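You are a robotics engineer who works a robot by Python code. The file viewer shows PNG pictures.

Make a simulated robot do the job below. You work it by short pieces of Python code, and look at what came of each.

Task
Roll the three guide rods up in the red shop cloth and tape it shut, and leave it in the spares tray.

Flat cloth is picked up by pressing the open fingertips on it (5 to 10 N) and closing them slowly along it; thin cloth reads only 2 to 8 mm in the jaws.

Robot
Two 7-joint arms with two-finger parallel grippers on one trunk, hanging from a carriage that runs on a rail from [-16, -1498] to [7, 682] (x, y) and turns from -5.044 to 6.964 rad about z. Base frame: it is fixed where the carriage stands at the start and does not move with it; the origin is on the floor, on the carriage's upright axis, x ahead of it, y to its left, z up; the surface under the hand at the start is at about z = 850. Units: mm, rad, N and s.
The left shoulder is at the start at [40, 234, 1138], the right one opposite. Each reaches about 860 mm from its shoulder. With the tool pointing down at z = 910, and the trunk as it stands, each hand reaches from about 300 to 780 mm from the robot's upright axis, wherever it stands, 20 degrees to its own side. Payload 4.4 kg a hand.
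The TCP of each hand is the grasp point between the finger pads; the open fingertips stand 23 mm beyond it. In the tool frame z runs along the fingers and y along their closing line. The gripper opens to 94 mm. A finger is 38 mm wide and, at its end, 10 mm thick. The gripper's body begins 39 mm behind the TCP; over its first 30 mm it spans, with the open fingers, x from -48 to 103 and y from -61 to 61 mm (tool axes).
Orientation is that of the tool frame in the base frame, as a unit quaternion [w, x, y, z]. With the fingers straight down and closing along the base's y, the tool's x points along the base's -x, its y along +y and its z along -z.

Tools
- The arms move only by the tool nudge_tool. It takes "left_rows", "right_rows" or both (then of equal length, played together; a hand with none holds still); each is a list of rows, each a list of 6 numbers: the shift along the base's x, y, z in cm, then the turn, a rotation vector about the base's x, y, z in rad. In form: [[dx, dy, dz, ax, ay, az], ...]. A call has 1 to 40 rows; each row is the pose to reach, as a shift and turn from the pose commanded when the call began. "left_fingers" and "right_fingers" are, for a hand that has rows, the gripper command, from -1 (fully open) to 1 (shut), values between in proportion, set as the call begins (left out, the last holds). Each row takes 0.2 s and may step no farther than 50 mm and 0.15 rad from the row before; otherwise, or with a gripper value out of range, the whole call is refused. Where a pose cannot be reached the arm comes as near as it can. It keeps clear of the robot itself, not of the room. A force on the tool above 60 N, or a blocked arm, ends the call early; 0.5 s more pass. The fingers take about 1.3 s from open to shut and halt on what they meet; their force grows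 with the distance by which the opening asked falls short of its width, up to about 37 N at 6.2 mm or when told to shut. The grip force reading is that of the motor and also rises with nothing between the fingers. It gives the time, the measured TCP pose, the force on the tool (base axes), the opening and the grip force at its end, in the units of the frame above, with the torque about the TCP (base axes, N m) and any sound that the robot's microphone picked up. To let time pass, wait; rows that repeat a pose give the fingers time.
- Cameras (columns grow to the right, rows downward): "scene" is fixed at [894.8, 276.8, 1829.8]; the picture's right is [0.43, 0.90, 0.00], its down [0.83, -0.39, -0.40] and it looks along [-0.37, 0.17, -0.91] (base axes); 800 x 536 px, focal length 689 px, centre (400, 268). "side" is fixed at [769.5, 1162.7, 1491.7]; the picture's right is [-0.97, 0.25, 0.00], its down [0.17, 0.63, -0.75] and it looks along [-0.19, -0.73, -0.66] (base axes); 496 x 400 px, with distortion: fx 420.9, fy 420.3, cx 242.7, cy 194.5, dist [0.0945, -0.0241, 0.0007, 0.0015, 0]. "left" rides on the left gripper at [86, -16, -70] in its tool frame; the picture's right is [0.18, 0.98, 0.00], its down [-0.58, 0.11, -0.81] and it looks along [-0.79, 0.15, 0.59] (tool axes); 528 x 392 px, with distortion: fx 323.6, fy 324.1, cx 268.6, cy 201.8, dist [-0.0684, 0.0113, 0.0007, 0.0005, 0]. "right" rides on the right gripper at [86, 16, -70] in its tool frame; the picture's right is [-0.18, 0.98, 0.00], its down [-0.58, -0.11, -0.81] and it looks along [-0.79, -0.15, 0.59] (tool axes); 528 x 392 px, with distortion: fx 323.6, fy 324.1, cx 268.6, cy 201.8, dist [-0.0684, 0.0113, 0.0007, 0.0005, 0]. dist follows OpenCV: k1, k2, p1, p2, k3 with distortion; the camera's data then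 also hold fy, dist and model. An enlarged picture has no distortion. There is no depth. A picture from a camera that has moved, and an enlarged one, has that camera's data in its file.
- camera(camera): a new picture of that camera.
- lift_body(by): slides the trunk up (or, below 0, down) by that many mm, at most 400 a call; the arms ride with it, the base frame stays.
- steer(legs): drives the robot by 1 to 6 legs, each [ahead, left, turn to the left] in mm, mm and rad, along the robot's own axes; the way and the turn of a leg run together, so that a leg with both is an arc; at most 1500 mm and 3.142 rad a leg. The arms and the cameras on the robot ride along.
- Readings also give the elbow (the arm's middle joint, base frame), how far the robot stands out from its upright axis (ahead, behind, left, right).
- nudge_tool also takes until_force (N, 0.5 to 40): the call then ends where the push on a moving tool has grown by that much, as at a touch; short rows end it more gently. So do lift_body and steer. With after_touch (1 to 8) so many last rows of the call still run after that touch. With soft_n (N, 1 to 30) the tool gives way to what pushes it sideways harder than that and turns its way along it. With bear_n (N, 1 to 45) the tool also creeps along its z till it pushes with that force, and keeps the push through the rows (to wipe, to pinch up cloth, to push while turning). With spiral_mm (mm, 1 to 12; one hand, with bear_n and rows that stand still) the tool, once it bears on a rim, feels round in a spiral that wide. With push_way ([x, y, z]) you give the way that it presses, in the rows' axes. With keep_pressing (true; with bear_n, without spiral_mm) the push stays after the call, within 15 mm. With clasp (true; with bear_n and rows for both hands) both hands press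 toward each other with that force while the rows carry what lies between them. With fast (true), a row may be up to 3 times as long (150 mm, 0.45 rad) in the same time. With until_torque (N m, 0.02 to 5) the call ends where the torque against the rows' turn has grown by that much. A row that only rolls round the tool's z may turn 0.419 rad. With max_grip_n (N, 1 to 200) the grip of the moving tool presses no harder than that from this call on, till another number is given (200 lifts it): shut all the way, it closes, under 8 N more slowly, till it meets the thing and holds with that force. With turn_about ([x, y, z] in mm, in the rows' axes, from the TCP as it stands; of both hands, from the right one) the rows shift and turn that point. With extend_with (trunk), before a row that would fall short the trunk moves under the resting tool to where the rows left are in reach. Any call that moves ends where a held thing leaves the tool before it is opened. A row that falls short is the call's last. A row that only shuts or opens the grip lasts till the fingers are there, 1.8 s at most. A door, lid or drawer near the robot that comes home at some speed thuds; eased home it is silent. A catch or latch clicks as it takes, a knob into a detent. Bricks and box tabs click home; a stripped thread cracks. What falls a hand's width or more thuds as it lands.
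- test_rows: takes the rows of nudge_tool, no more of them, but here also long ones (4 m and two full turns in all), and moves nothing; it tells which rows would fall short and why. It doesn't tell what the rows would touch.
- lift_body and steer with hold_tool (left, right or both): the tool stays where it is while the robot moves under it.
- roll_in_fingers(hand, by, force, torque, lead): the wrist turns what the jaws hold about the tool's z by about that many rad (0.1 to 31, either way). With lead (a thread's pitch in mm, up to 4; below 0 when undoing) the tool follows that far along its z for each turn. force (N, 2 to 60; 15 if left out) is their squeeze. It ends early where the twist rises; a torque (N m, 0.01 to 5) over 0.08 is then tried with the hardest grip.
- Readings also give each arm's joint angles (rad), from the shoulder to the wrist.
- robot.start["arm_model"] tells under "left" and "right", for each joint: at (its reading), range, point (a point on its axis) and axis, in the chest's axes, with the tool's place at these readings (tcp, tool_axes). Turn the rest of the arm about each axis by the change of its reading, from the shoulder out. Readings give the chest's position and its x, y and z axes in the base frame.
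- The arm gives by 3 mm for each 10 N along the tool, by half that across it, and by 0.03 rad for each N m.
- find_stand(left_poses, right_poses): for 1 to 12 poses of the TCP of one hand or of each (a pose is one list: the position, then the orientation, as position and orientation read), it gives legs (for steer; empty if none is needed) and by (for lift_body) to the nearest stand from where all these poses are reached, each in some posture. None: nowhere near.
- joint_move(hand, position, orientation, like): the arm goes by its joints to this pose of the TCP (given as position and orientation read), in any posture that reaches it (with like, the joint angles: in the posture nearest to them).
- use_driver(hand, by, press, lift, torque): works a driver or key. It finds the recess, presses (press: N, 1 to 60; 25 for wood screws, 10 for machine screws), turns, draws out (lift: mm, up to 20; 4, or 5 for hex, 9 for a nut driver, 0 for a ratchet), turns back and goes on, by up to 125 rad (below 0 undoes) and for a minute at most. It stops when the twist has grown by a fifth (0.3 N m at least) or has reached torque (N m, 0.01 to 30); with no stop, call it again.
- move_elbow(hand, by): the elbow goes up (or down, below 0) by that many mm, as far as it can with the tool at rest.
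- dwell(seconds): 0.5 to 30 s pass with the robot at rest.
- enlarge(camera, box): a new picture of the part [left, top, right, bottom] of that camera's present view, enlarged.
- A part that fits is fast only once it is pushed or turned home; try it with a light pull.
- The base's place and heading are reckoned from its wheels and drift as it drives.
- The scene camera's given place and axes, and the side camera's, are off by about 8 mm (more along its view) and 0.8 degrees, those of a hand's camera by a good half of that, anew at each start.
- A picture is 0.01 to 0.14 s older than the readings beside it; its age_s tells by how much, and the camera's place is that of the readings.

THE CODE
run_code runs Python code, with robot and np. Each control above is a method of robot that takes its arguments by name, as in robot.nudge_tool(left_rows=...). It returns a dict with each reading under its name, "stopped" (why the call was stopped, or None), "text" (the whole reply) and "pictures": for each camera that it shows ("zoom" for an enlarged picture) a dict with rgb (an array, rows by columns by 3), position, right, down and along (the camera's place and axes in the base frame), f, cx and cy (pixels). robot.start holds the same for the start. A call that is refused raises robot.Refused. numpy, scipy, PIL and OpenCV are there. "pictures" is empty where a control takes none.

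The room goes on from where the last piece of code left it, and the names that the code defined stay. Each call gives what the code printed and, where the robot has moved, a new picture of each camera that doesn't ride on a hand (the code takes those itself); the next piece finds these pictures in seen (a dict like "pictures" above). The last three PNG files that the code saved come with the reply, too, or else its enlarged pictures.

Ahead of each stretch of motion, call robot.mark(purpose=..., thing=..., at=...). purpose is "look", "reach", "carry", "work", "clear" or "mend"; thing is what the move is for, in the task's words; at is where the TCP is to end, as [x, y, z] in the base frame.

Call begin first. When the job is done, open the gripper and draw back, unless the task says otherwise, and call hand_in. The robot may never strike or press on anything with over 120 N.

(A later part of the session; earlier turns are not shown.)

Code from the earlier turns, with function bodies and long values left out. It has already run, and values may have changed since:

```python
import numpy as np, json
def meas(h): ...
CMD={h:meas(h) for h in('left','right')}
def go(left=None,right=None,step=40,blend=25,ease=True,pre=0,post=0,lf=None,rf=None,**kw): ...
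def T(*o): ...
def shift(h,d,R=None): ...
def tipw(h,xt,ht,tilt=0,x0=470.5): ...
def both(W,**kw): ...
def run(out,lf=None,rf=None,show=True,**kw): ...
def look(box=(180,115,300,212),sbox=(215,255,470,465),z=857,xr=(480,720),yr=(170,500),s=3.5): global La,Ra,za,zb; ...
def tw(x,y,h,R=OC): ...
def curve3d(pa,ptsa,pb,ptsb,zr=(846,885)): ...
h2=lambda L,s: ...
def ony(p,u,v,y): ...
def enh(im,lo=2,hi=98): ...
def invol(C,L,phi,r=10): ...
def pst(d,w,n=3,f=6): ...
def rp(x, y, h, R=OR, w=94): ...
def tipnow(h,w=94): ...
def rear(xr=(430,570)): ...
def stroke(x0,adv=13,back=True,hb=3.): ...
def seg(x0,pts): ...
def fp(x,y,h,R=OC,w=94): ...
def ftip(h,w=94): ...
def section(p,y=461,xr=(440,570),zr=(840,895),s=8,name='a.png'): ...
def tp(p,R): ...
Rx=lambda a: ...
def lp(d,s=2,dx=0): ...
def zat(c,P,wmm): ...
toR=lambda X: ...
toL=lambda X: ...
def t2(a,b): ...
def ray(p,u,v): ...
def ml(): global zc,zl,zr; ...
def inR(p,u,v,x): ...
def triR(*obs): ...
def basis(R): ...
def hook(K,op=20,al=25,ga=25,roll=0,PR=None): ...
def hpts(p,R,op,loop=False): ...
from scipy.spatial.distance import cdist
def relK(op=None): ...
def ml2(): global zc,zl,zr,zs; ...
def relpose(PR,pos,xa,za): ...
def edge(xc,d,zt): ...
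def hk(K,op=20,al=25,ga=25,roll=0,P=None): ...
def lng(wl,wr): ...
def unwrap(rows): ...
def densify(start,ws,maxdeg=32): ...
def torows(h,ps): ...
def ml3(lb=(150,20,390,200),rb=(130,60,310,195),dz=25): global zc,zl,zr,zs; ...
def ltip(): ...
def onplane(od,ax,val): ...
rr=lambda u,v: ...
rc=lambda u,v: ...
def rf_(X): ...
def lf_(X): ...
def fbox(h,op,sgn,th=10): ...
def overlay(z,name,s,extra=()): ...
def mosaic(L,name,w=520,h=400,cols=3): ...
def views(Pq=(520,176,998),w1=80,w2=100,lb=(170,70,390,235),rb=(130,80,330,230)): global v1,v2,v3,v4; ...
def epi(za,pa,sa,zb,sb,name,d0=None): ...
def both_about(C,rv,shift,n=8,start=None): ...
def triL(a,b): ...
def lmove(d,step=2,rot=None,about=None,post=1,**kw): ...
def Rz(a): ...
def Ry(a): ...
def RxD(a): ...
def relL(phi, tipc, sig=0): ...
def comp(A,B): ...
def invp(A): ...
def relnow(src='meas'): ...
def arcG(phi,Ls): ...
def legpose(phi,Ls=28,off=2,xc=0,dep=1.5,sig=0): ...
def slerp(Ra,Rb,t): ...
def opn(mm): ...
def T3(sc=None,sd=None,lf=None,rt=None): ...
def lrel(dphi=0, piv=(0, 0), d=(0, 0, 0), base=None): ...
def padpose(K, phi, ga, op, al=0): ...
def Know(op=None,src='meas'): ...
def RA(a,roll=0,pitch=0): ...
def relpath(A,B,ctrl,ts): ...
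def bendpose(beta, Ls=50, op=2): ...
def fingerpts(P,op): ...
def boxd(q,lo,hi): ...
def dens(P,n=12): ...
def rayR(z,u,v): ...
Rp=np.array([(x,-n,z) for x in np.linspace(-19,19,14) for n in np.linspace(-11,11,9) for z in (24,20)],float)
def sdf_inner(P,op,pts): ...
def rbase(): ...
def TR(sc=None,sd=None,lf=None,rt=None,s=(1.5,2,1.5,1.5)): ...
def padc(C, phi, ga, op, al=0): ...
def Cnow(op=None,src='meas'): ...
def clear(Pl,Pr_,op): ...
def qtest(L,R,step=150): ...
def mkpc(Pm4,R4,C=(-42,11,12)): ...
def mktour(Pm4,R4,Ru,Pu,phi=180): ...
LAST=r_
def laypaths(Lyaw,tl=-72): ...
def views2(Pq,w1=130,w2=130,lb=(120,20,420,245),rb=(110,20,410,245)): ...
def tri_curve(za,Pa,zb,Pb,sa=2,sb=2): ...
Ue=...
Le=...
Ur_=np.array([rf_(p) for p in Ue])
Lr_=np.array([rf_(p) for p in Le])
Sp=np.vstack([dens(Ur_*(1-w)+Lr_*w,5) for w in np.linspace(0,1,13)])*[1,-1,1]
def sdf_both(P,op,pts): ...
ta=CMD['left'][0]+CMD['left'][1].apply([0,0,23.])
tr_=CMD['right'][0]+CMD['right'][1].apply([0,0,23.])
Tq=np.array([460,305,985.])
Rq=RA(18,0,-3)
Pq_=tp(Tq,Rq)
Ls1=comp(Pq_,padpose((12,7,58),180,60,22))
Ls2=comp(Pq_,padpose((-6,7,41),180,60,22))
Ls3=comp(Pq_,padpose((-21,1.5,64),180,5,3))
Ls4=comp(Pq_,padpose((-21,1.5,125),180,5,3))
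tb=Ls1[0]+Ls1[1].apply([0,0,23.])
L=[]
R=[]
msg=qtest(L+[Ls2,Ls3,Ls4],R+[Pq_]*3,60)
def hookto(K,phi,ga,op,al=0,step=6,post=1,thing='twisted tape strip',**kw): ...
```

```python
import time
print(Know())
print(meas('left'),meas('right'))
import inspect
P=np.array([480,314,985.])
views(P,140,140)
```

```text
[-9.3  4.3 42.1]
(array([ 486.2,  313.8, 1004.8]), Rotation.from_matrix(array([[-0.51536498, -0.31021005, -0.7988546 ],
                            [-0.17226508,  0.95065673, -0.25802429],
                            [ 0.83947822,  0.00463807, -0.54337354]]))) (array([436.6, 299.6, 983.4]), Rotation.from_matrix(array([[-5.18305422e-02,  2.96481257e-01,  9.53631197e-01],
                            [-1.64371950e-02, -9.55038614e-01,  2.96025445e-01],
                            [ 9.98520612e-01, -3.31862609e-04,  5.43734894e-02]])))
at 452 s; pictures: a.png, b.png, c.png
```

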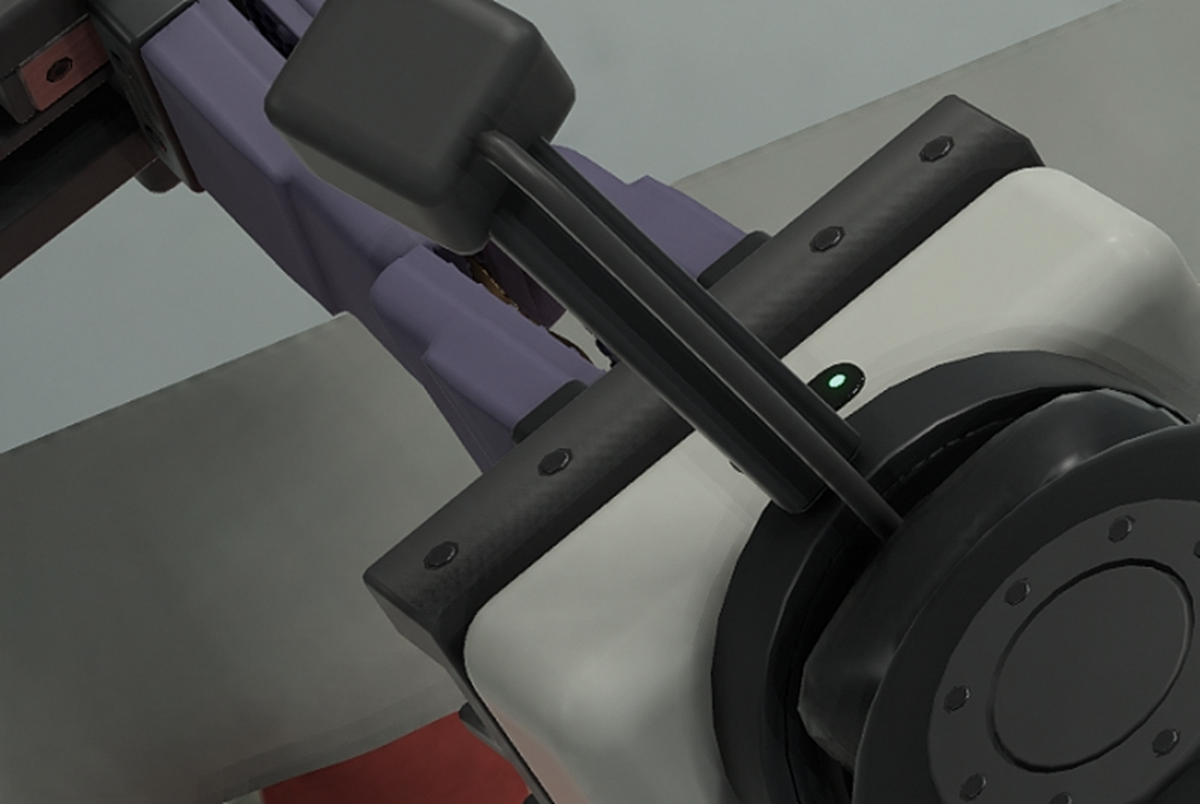

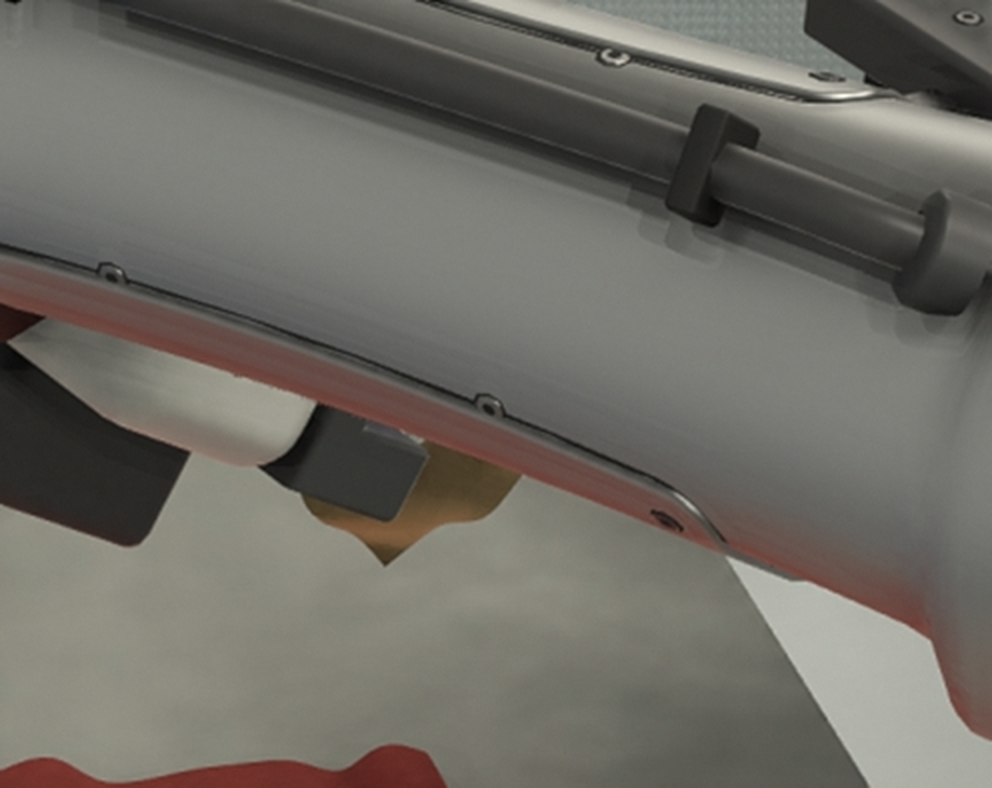

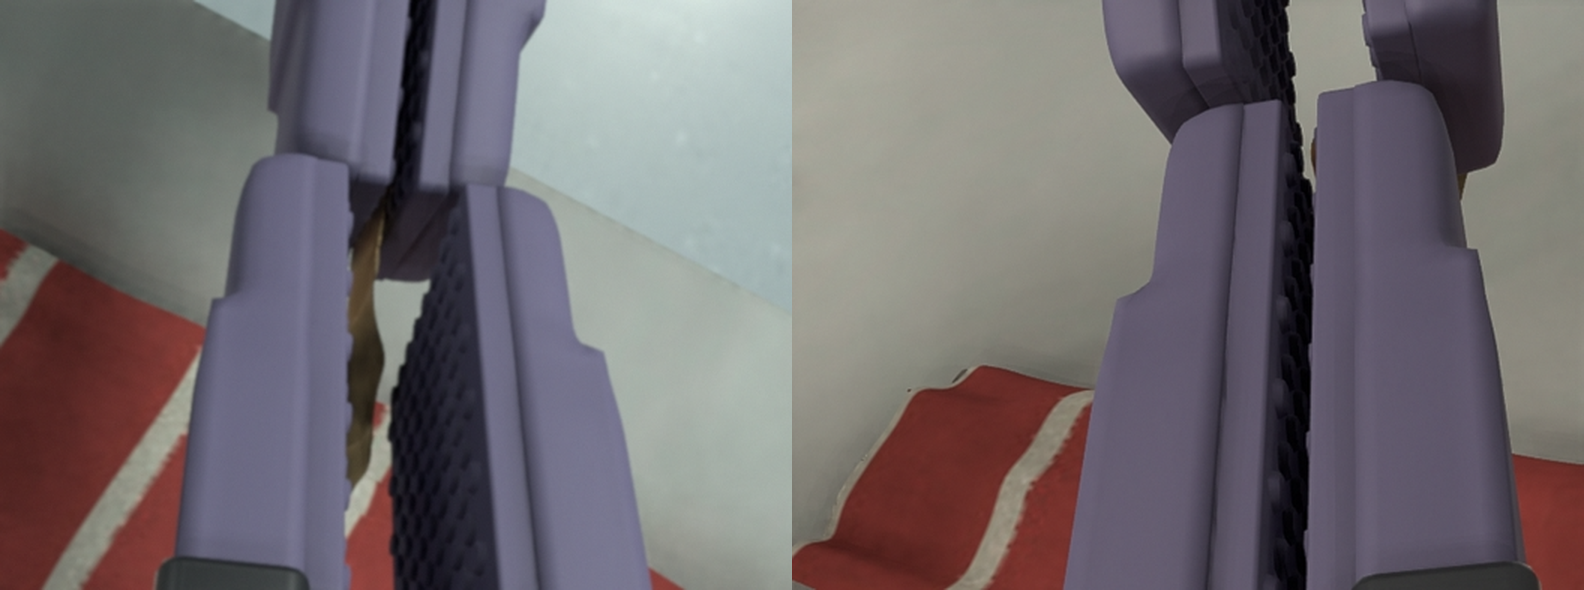

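```python
r=hookto((-8,0.8,43),180,60,3.5,lf=3.5,post=2,max_grip_n=6)
print(Know())
print(LAST['text'] if isinstance(LAST,dict) and 'text' in LAST else LAST)
views(np.array([490,314,975.]),120,100)
```

```text
t 452.9 stopped: None
   left [485.0, 316.0, 1006.5] cmd [ 486.6  314.9 1006.1] F [0.4, -0.3, 1.4] T [-0.04, 0.0, 0.0] open 4.0 g 11.1
K [-7.3  3.1 41.6] [0.13, 0.0, 0.25] [0.16, 0.63, -0.42]
[-7.3  3.1 41.6]
clock: 452.9
left_position: [485.0, 316.0, 1006.5]
left_orientation: [-0.472, -0.139, 0.867, -0.073]
left_contact_force: [0.4, -0.3, 1.4]
left_mean force: [0.13, 0.0, 0.25]
left_wrist_torque: [-0.04, 0.0, 0.0]
left_opening: 4.0
left_gripper_force: 11.1
left_joint angles: [1.566, 0.579, -1.539, 1.408, 2.524, -1.943, 1.358]
left_elbow: [373.6, 573.6, 1084.7]
right_position: [436.7, 299.7, 983.2]
right_orientation: [-0.11, 0.68, 0.105, 0.717]
right_contact_force: [0.8, 0.4, -0.4]
right_mean force: [0.16, 0.63, -0.42]
right_wrist_torque: [-0.01, -0.01, 0.03]
right_opening: 1.7
right_gripper_force: 8.3
right_joint angles: [1.569, -0.024, -1.906, 2.059, -0.148, -1.806, -1.281]
right_elbow: [413.3, -31.1, 1073.9]
left joints allow a turn about the tool's z of: [4.363, -1.92]
trunk travel left (down, up): [-221.0, 549.0]
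robot x, y, heading: [0.5, 165.0, -0.002]
stands out: [677.0, 94.0, 485.0, 297.0]
chest position: [1.7, 163.9, 1086.4]
chest axes: [[1.0, -0.0022, 0.0], [0.0022, 1.0, 0.0], [0.0, 0.0, 1.0]]
stops so far: 2, the hardest at 100 N
at 453 s; pictures: scene, side, a.png, b.png, c.png
```

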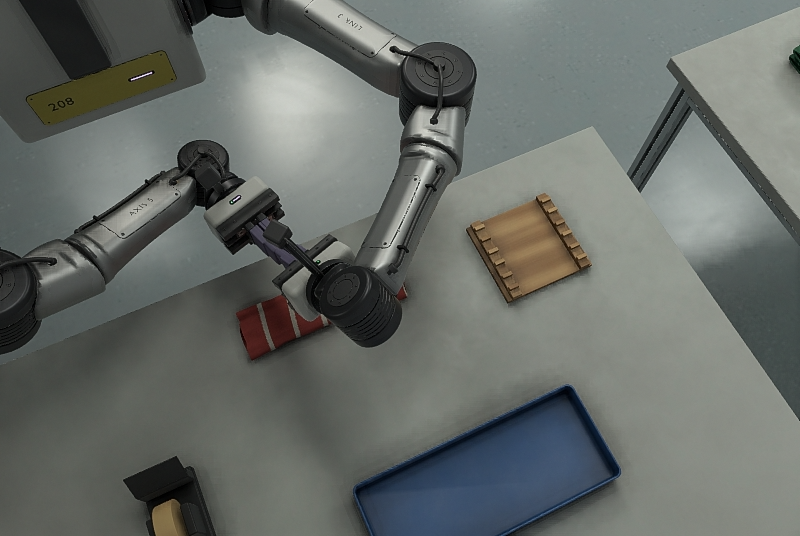

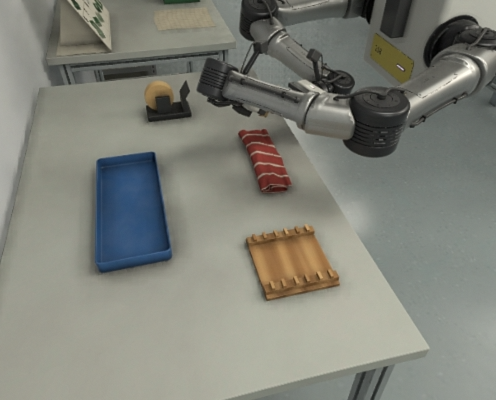

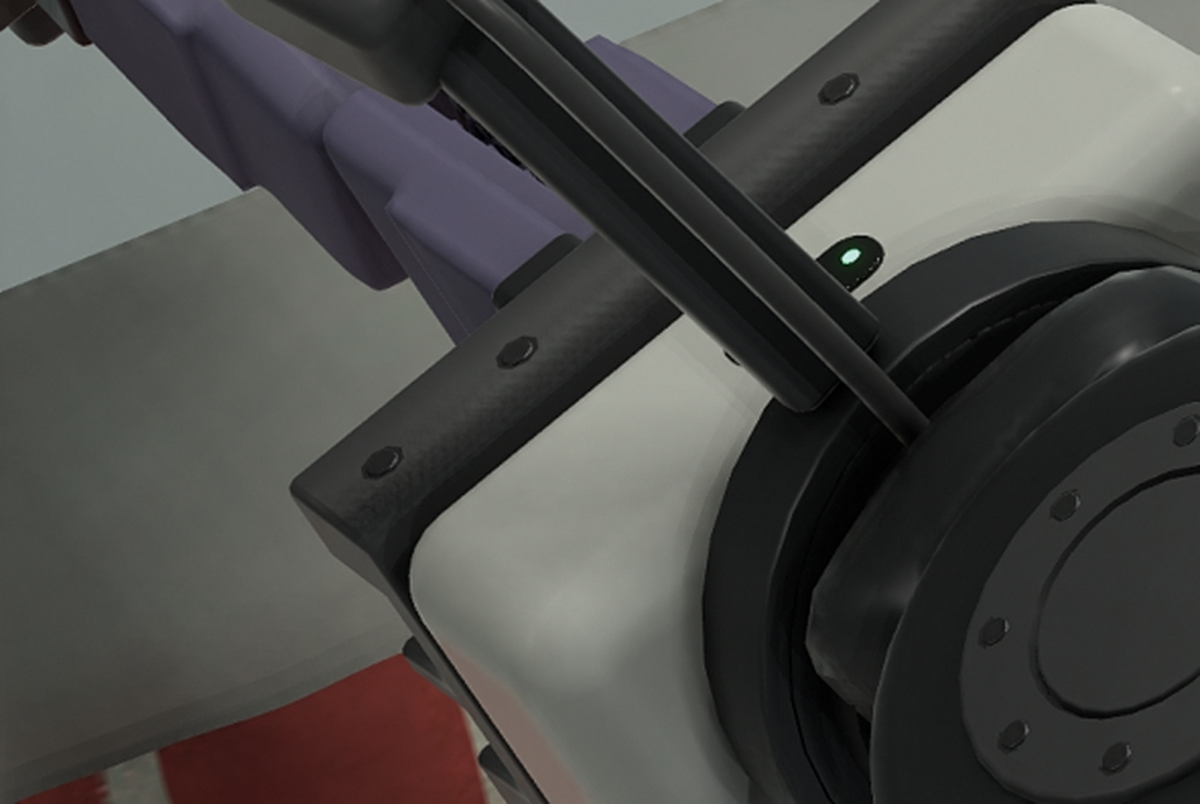

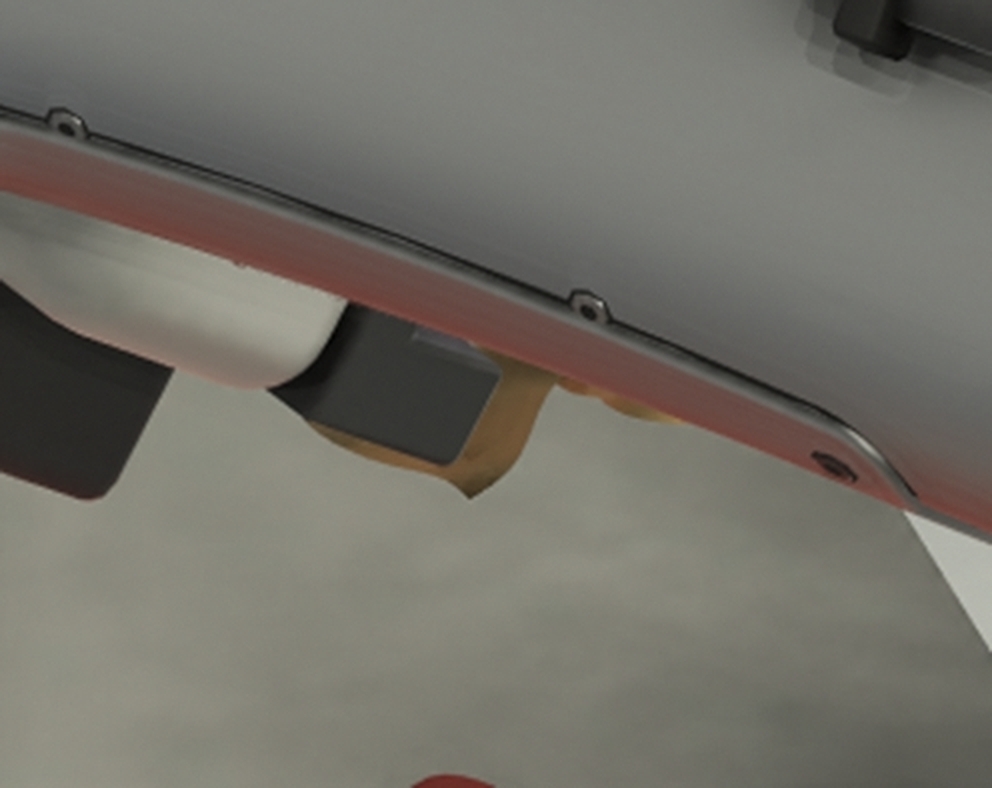

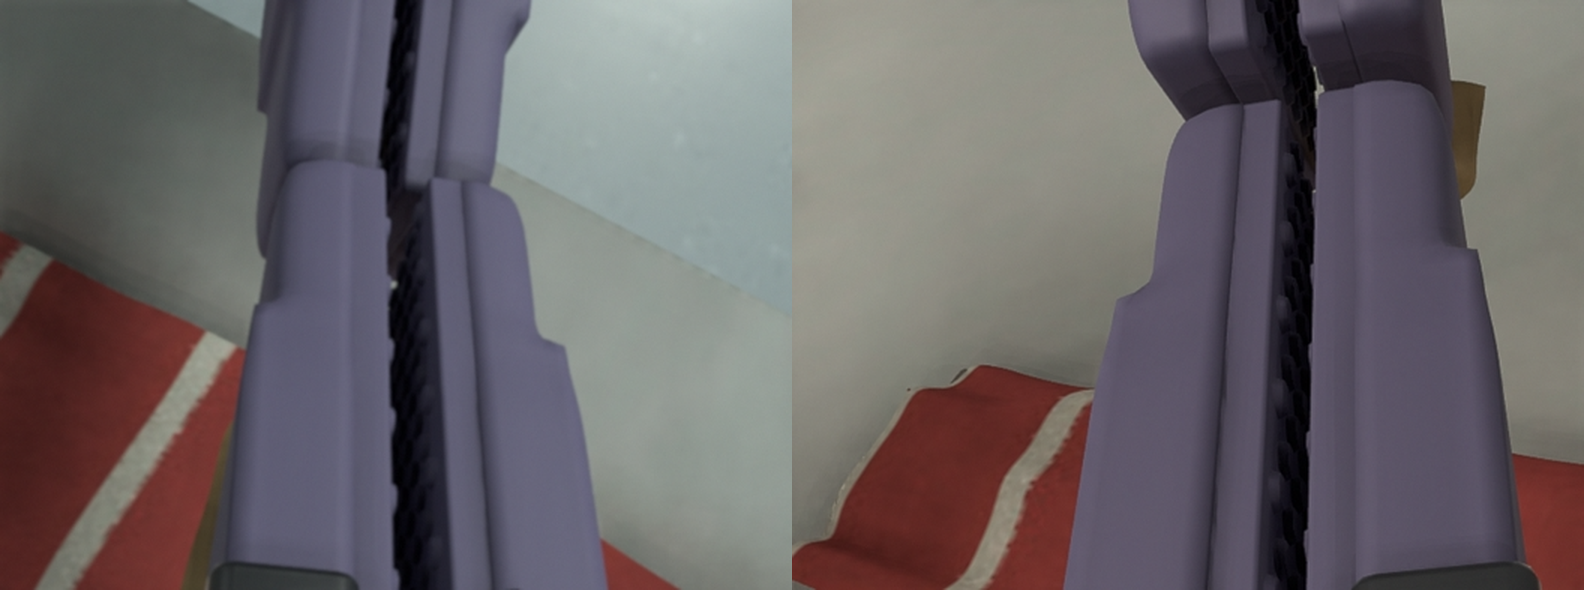

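```python
from PIL import Image
z1=robot.enlarge(camera='left',box=[215,60,345,260])['pictures']['zoom']
z2=robot.enlarge(camera='right',box=[210,60,330,180])['pictures']['zoom']
z3=zat('side',np.array([485,314,972.]),70)
print(z1['rgb'].shape,z2['rgb'].shape, type(z3))
def gam(a,g=0.6): return (255*(a/255.)**g).astype(np.uint8)
Image.fromarray(gam(z1['rgb'])).resize((z1['rgb'].shape[1]*2,z1['rgb'].shape[0]*2),Image.LANCZOS).save('a.png')
Image.fromarray(gam(z2['rgb'])).resize((z2['rgb'].shape[1]*2,z2['rgb'].shape[0]*2),Image.LANCZOS).save('b.png')
Image.fromarray(gam(z3['rgb'],0.8)).resize((z3['rgb'].shape[1]*2,z3['rgb'].shape[0]*2),Image.LANCZOS).save('c.png')
```

```text
(393, 528, 3) (393, 528, 3) <class 'dict'>
at 454 s; pictures: a.png, b.png, c.png
```

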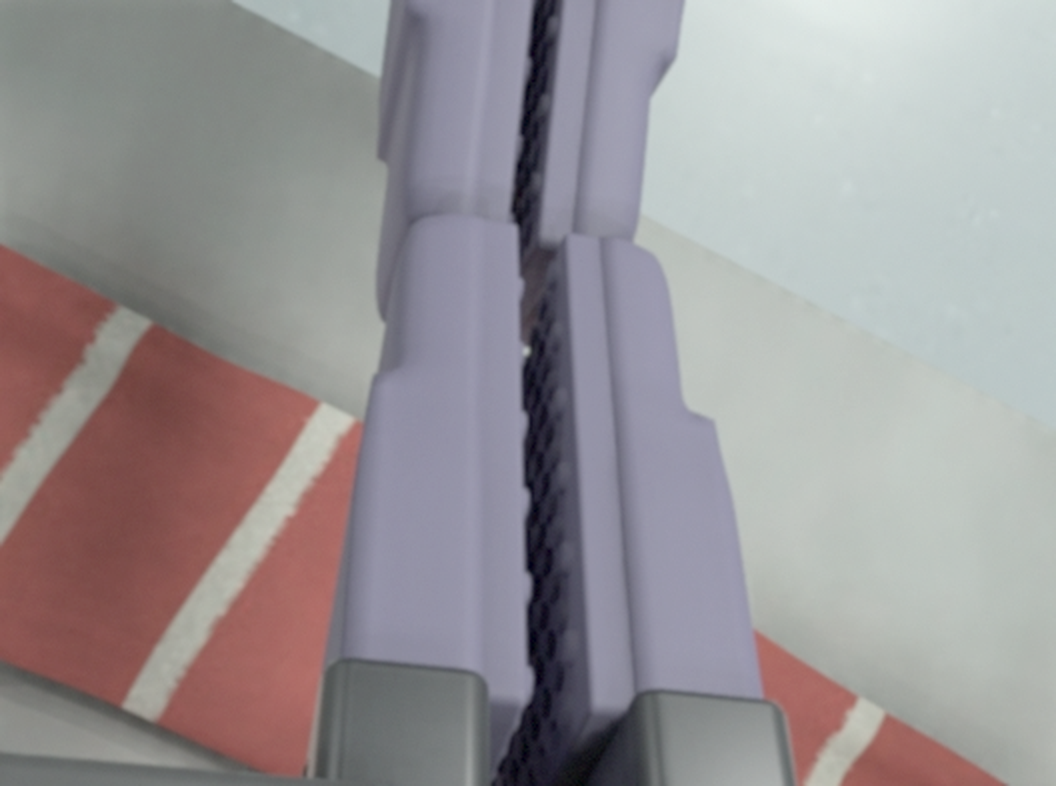

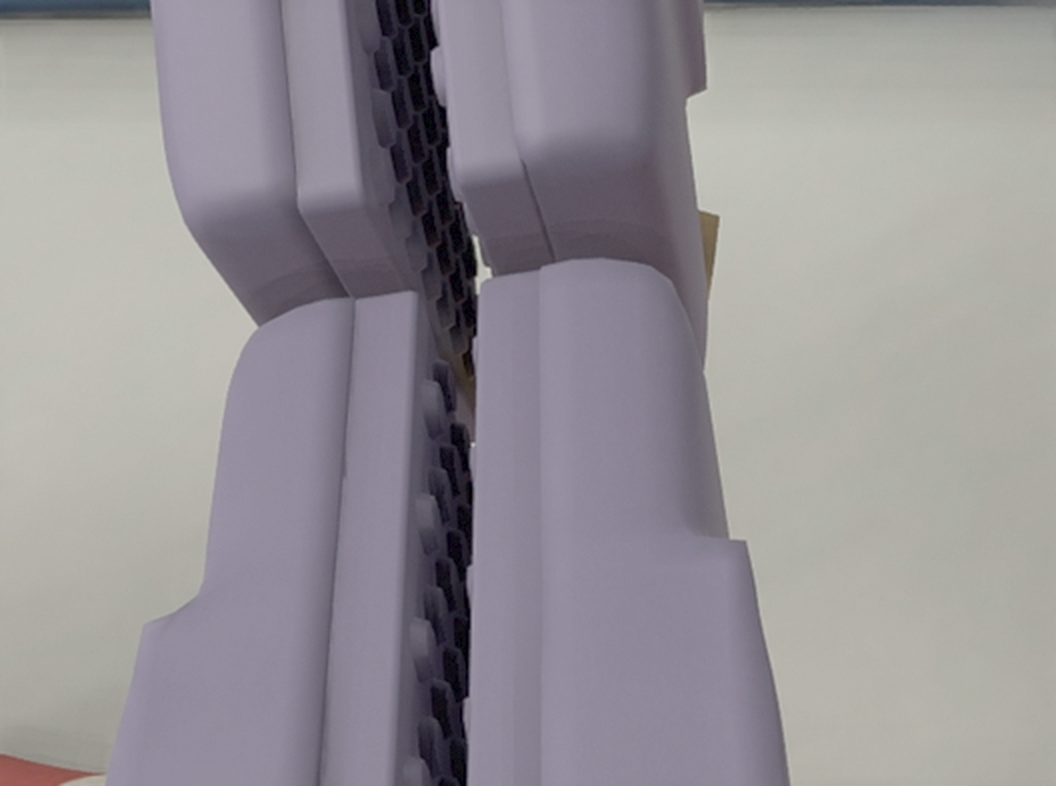

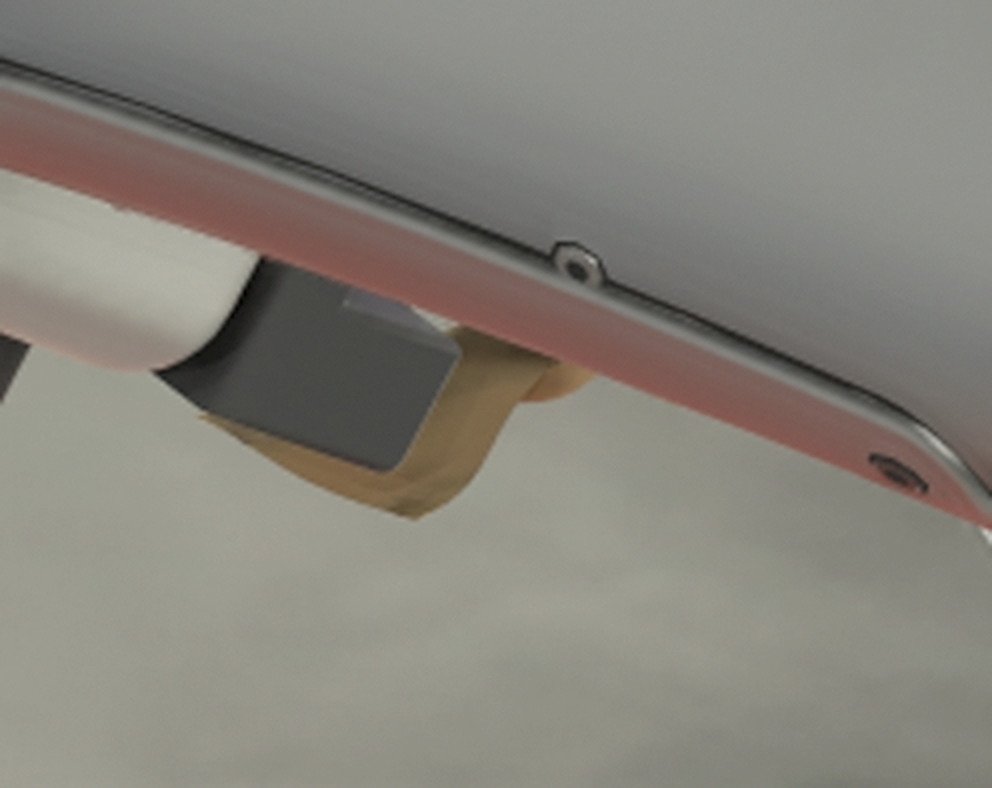

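```python
ims=[];ims2=[]
for i in range(4):
    z3=zat('side',np.array([485,314,972.]),70); ims.append(gam(z3['rgb'],0.8))
    z2=robot.enlarge(camera='right',box=[210,60,330,180])['pictures']['zoom']; ims2.append(gam(z2['rgb'],0.7))
    time.sleep(0.25)
Image.fromarray(np.vstack([np.hstack(ims[:2]),np.hstack(ims[2:])])).save('a.png')
Image.fromarray(np.vstack([np.hstack(ims2[:2]),np.hstack(ims2[2:])])).save('b.png')
r=robot.camera(camera='left');print(r['text'][:600])
```

```text
taken
at 454 s; pictures: a.png, b.png
```

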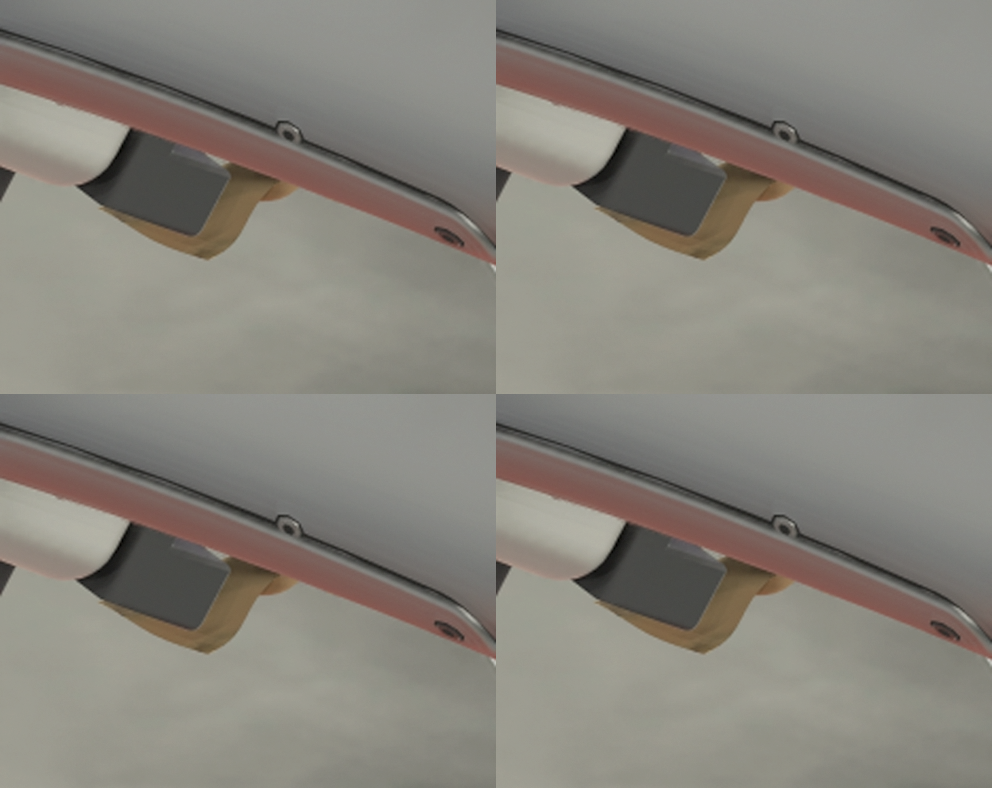

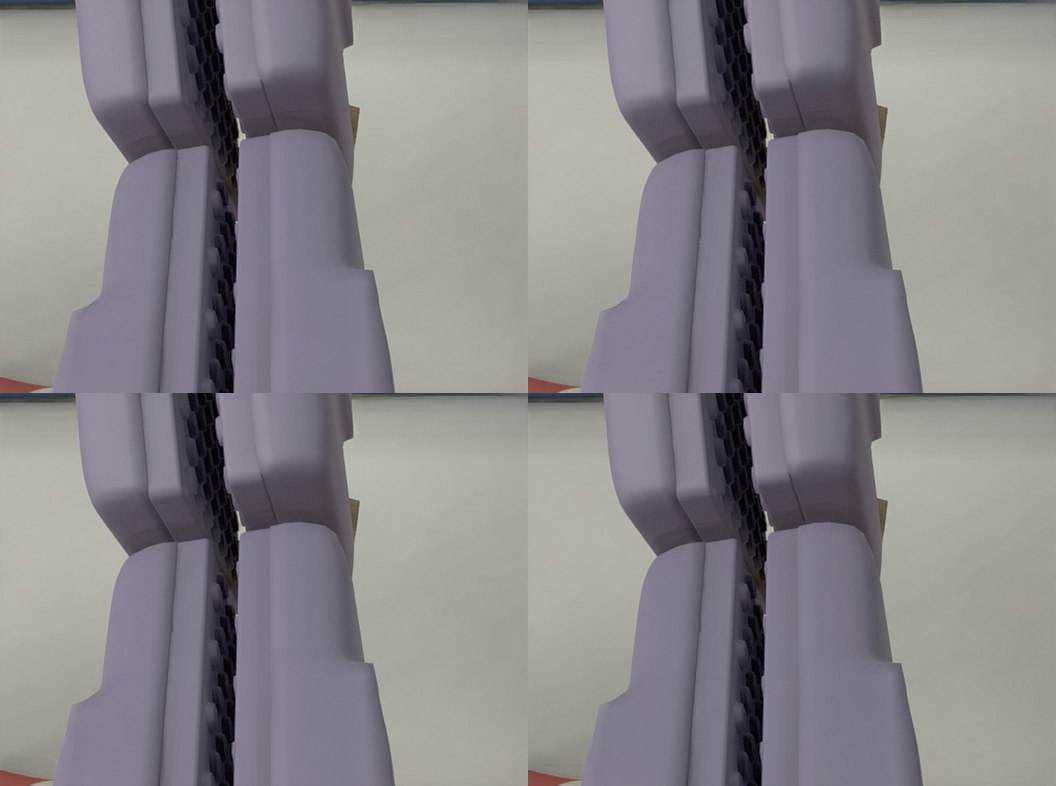

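```python
pL,RL=CMD['left']
robot.mark(purpose='mend',thing='twisted tape strip',at=[float(v) for v in pL])
r=go(left=[(pL,RL)],lf=44,post=3)
print(Know())
views(np.array([485,314,975.]),120,80,lb=(150,60,390,240),rb=(170,50,370,200))
```

```text
t 455.1 stopped: None
   left [484.9, 315.9, 1006.4] cmd [ 486.6  314.9 1006.1] F [-0.5, 0.2, -0.7] T [0.0, -0.02, 0.01] open 44.4 g 0.1
[-7.6 23.3 41.4]
at 456 s; pictures: scene, side, a.png, b.png, c.png
```

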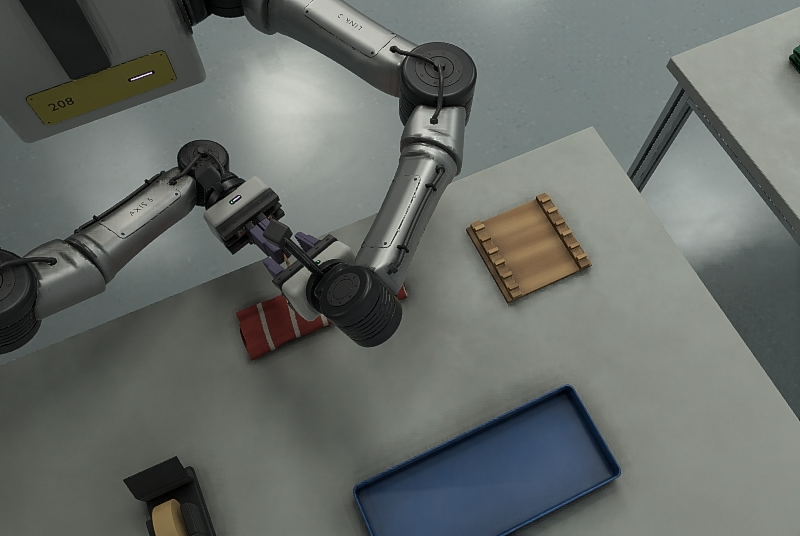

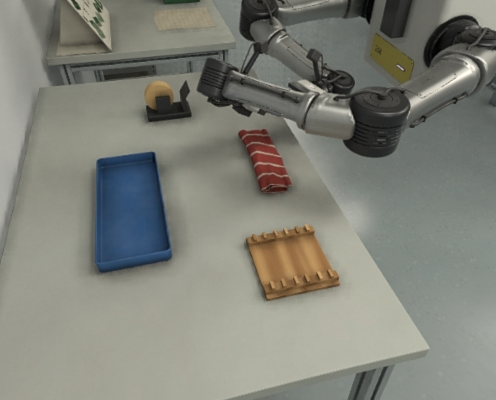

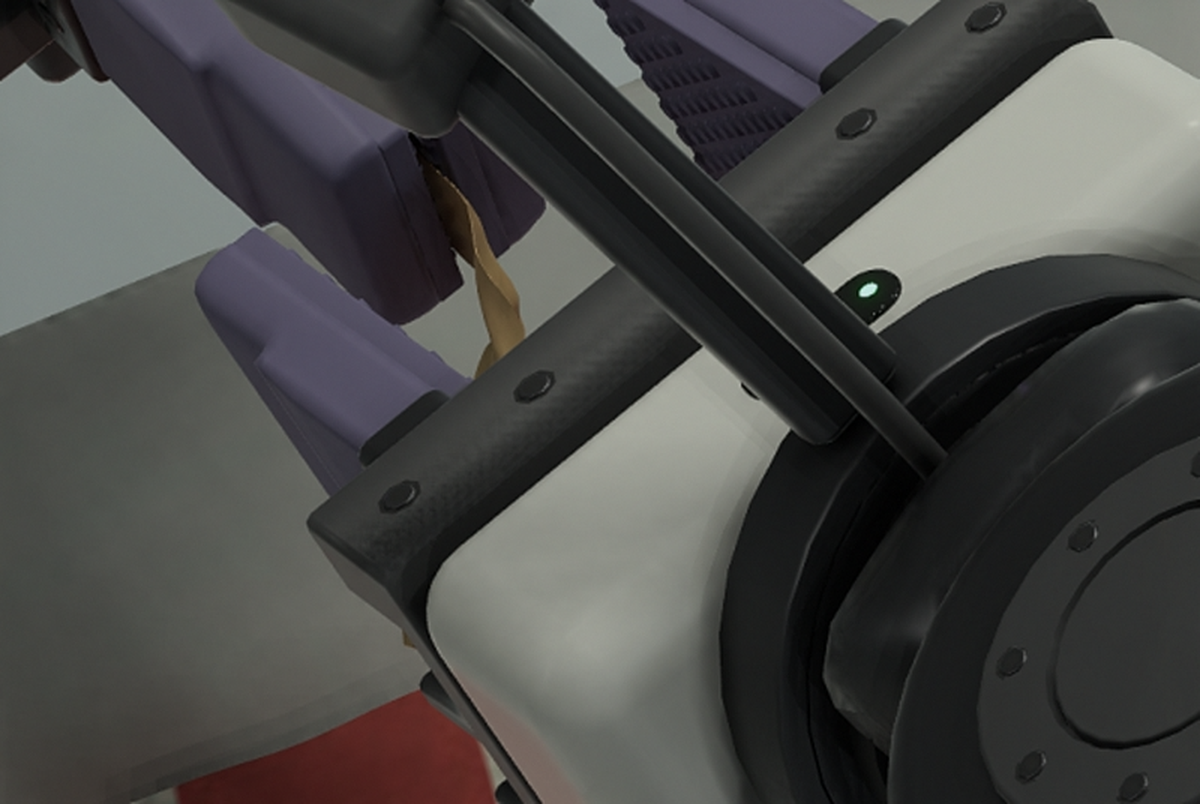

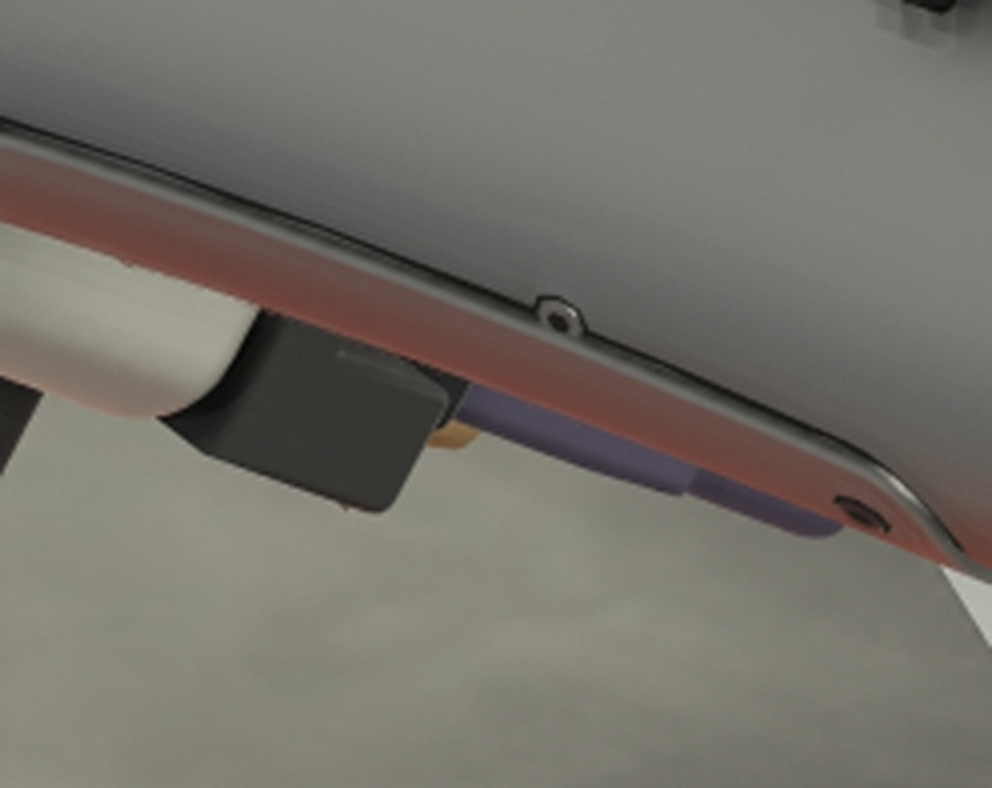

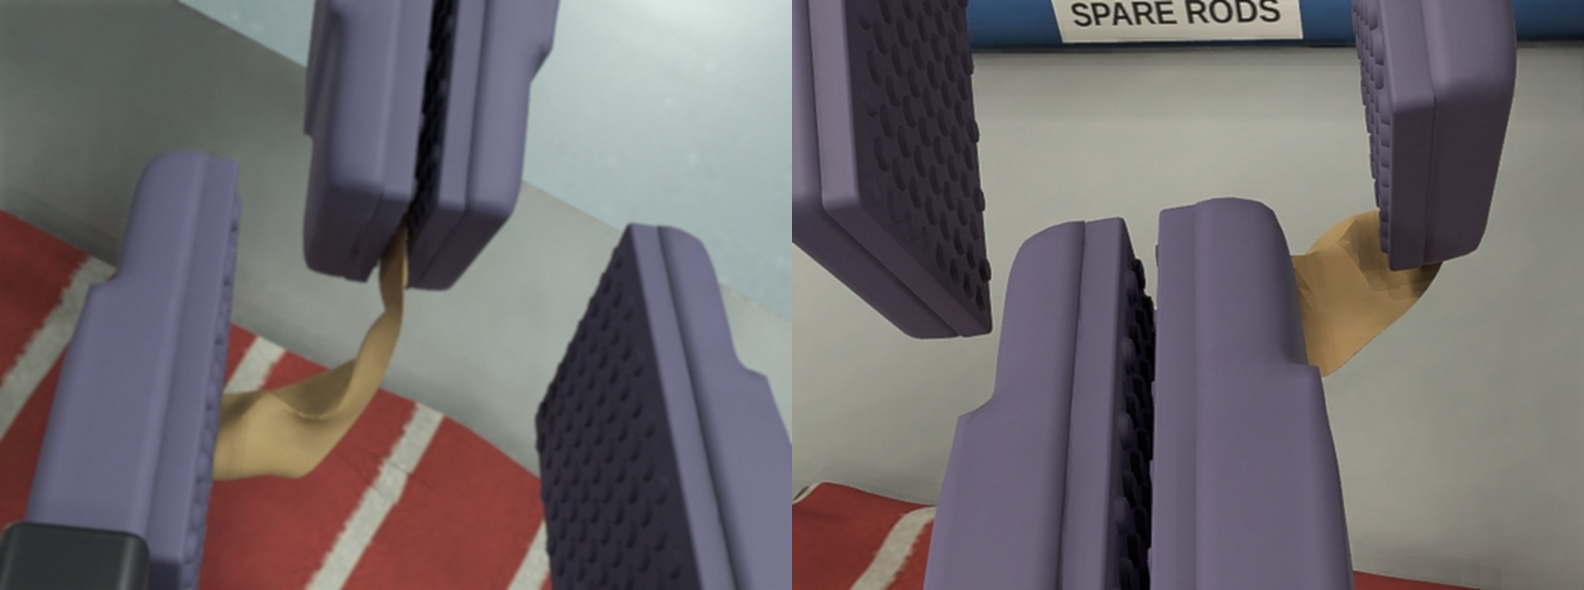

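```python
r=go(left=[(pL,RL)],lf=90,post=3)
views(np.array([485,305,975.]),120,80,lb=(130,90,330,240),rb=(230,70,390,190))
```

```text
t 460.9 stopped: None
   left [484.9, 315.9, 1006.4] cmd [ 486.6  314.9 1006.1] F [0.3, -1.2, 0.6] T [0.04, -0.03, -0.02] open 89.2 g 0.1
at 461 s; pictures: scene, side, a.png, b.png, c.png
```

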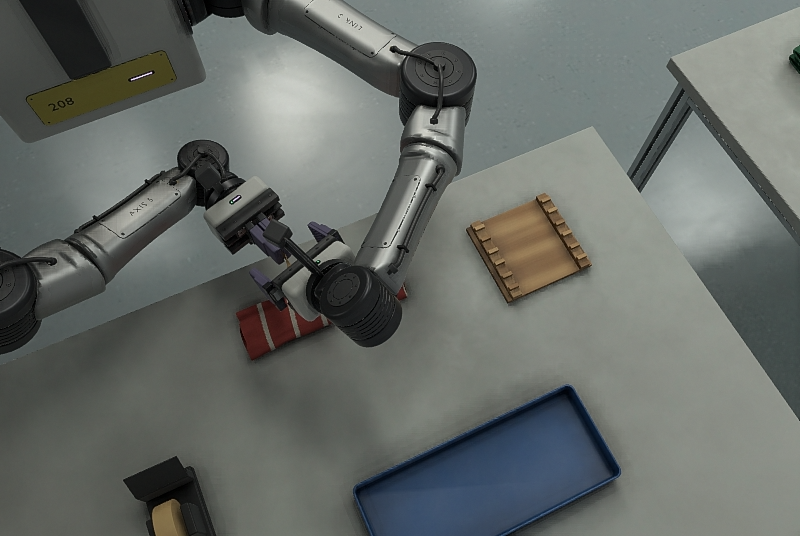

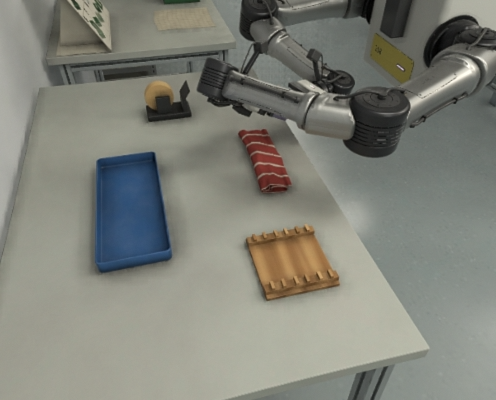

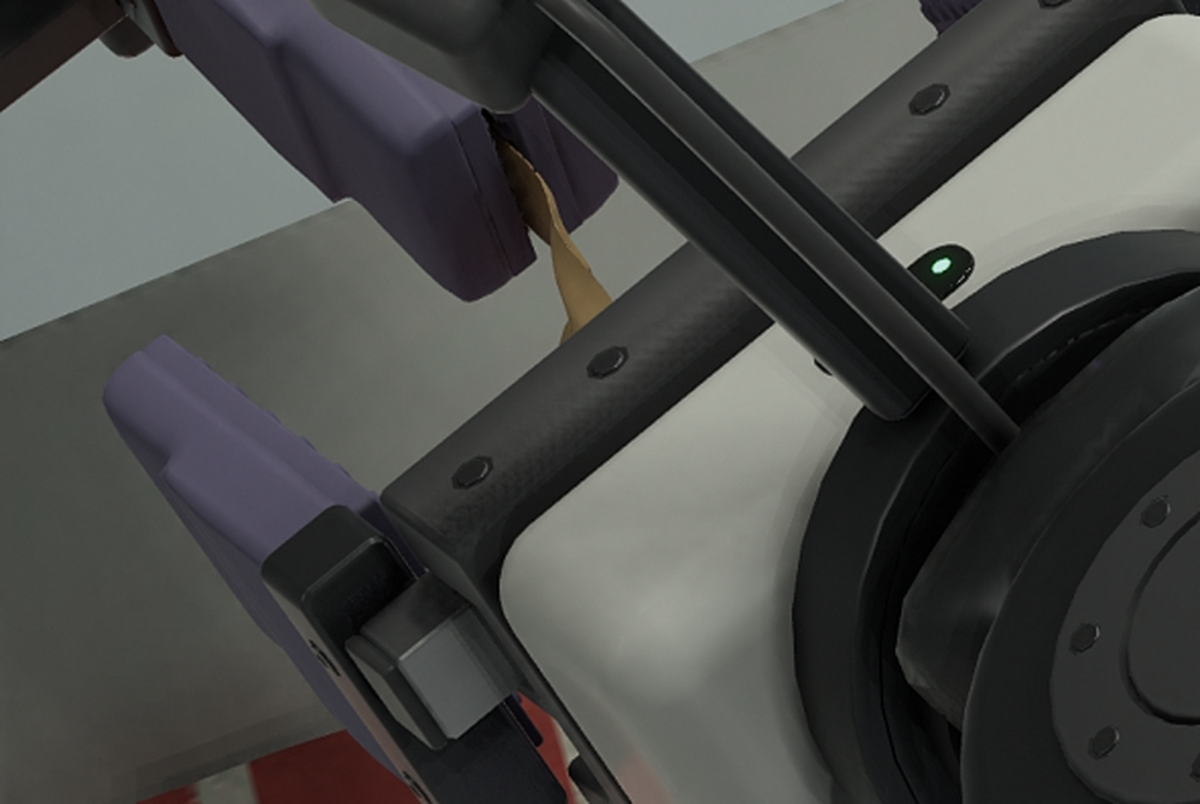

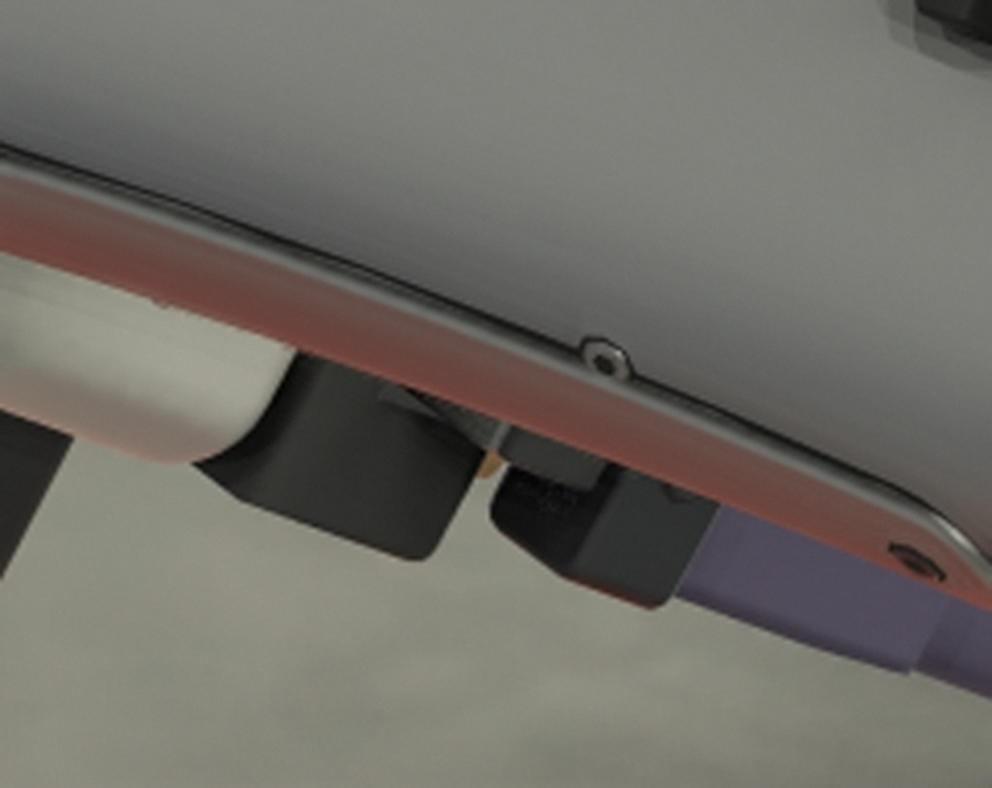

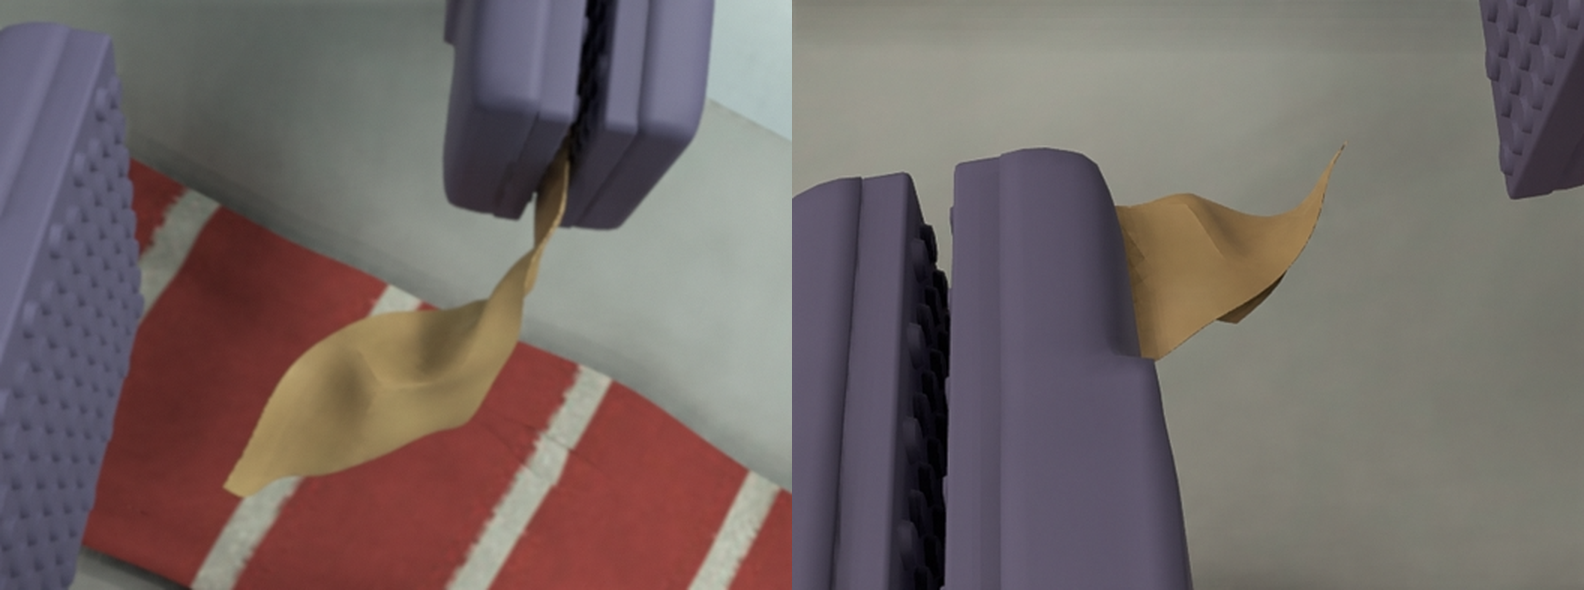

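```python
def big(z,k=2,g=0.85,con=1.0):
    a=gam(z['rgb'],g)
    return Image.fromarray(a).resize((a.shape[1]*k,a.shape[0]*k),Image.LANCZOS)
zl=robot.enlarge(camera='left',box=[175,120,295,225])['pictures']['zoom']
zr=robot.enlarge(camera='right',box=[280,85,365,150])['pictures']['zoom']
big(zl).save('a.png');big(zr).save('b.png')
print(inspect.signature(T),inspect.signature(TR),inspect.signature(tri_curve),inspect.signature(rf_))
print(robot.dwell.__doc__ if hasattr(robot.dwell,'__doc__') else '')
```

```text
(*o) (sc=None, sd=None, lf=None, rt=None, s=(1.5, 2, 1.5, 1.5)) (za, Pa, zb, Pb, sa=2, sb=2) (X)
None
at 461 s; pictures: a.png, b.png
```

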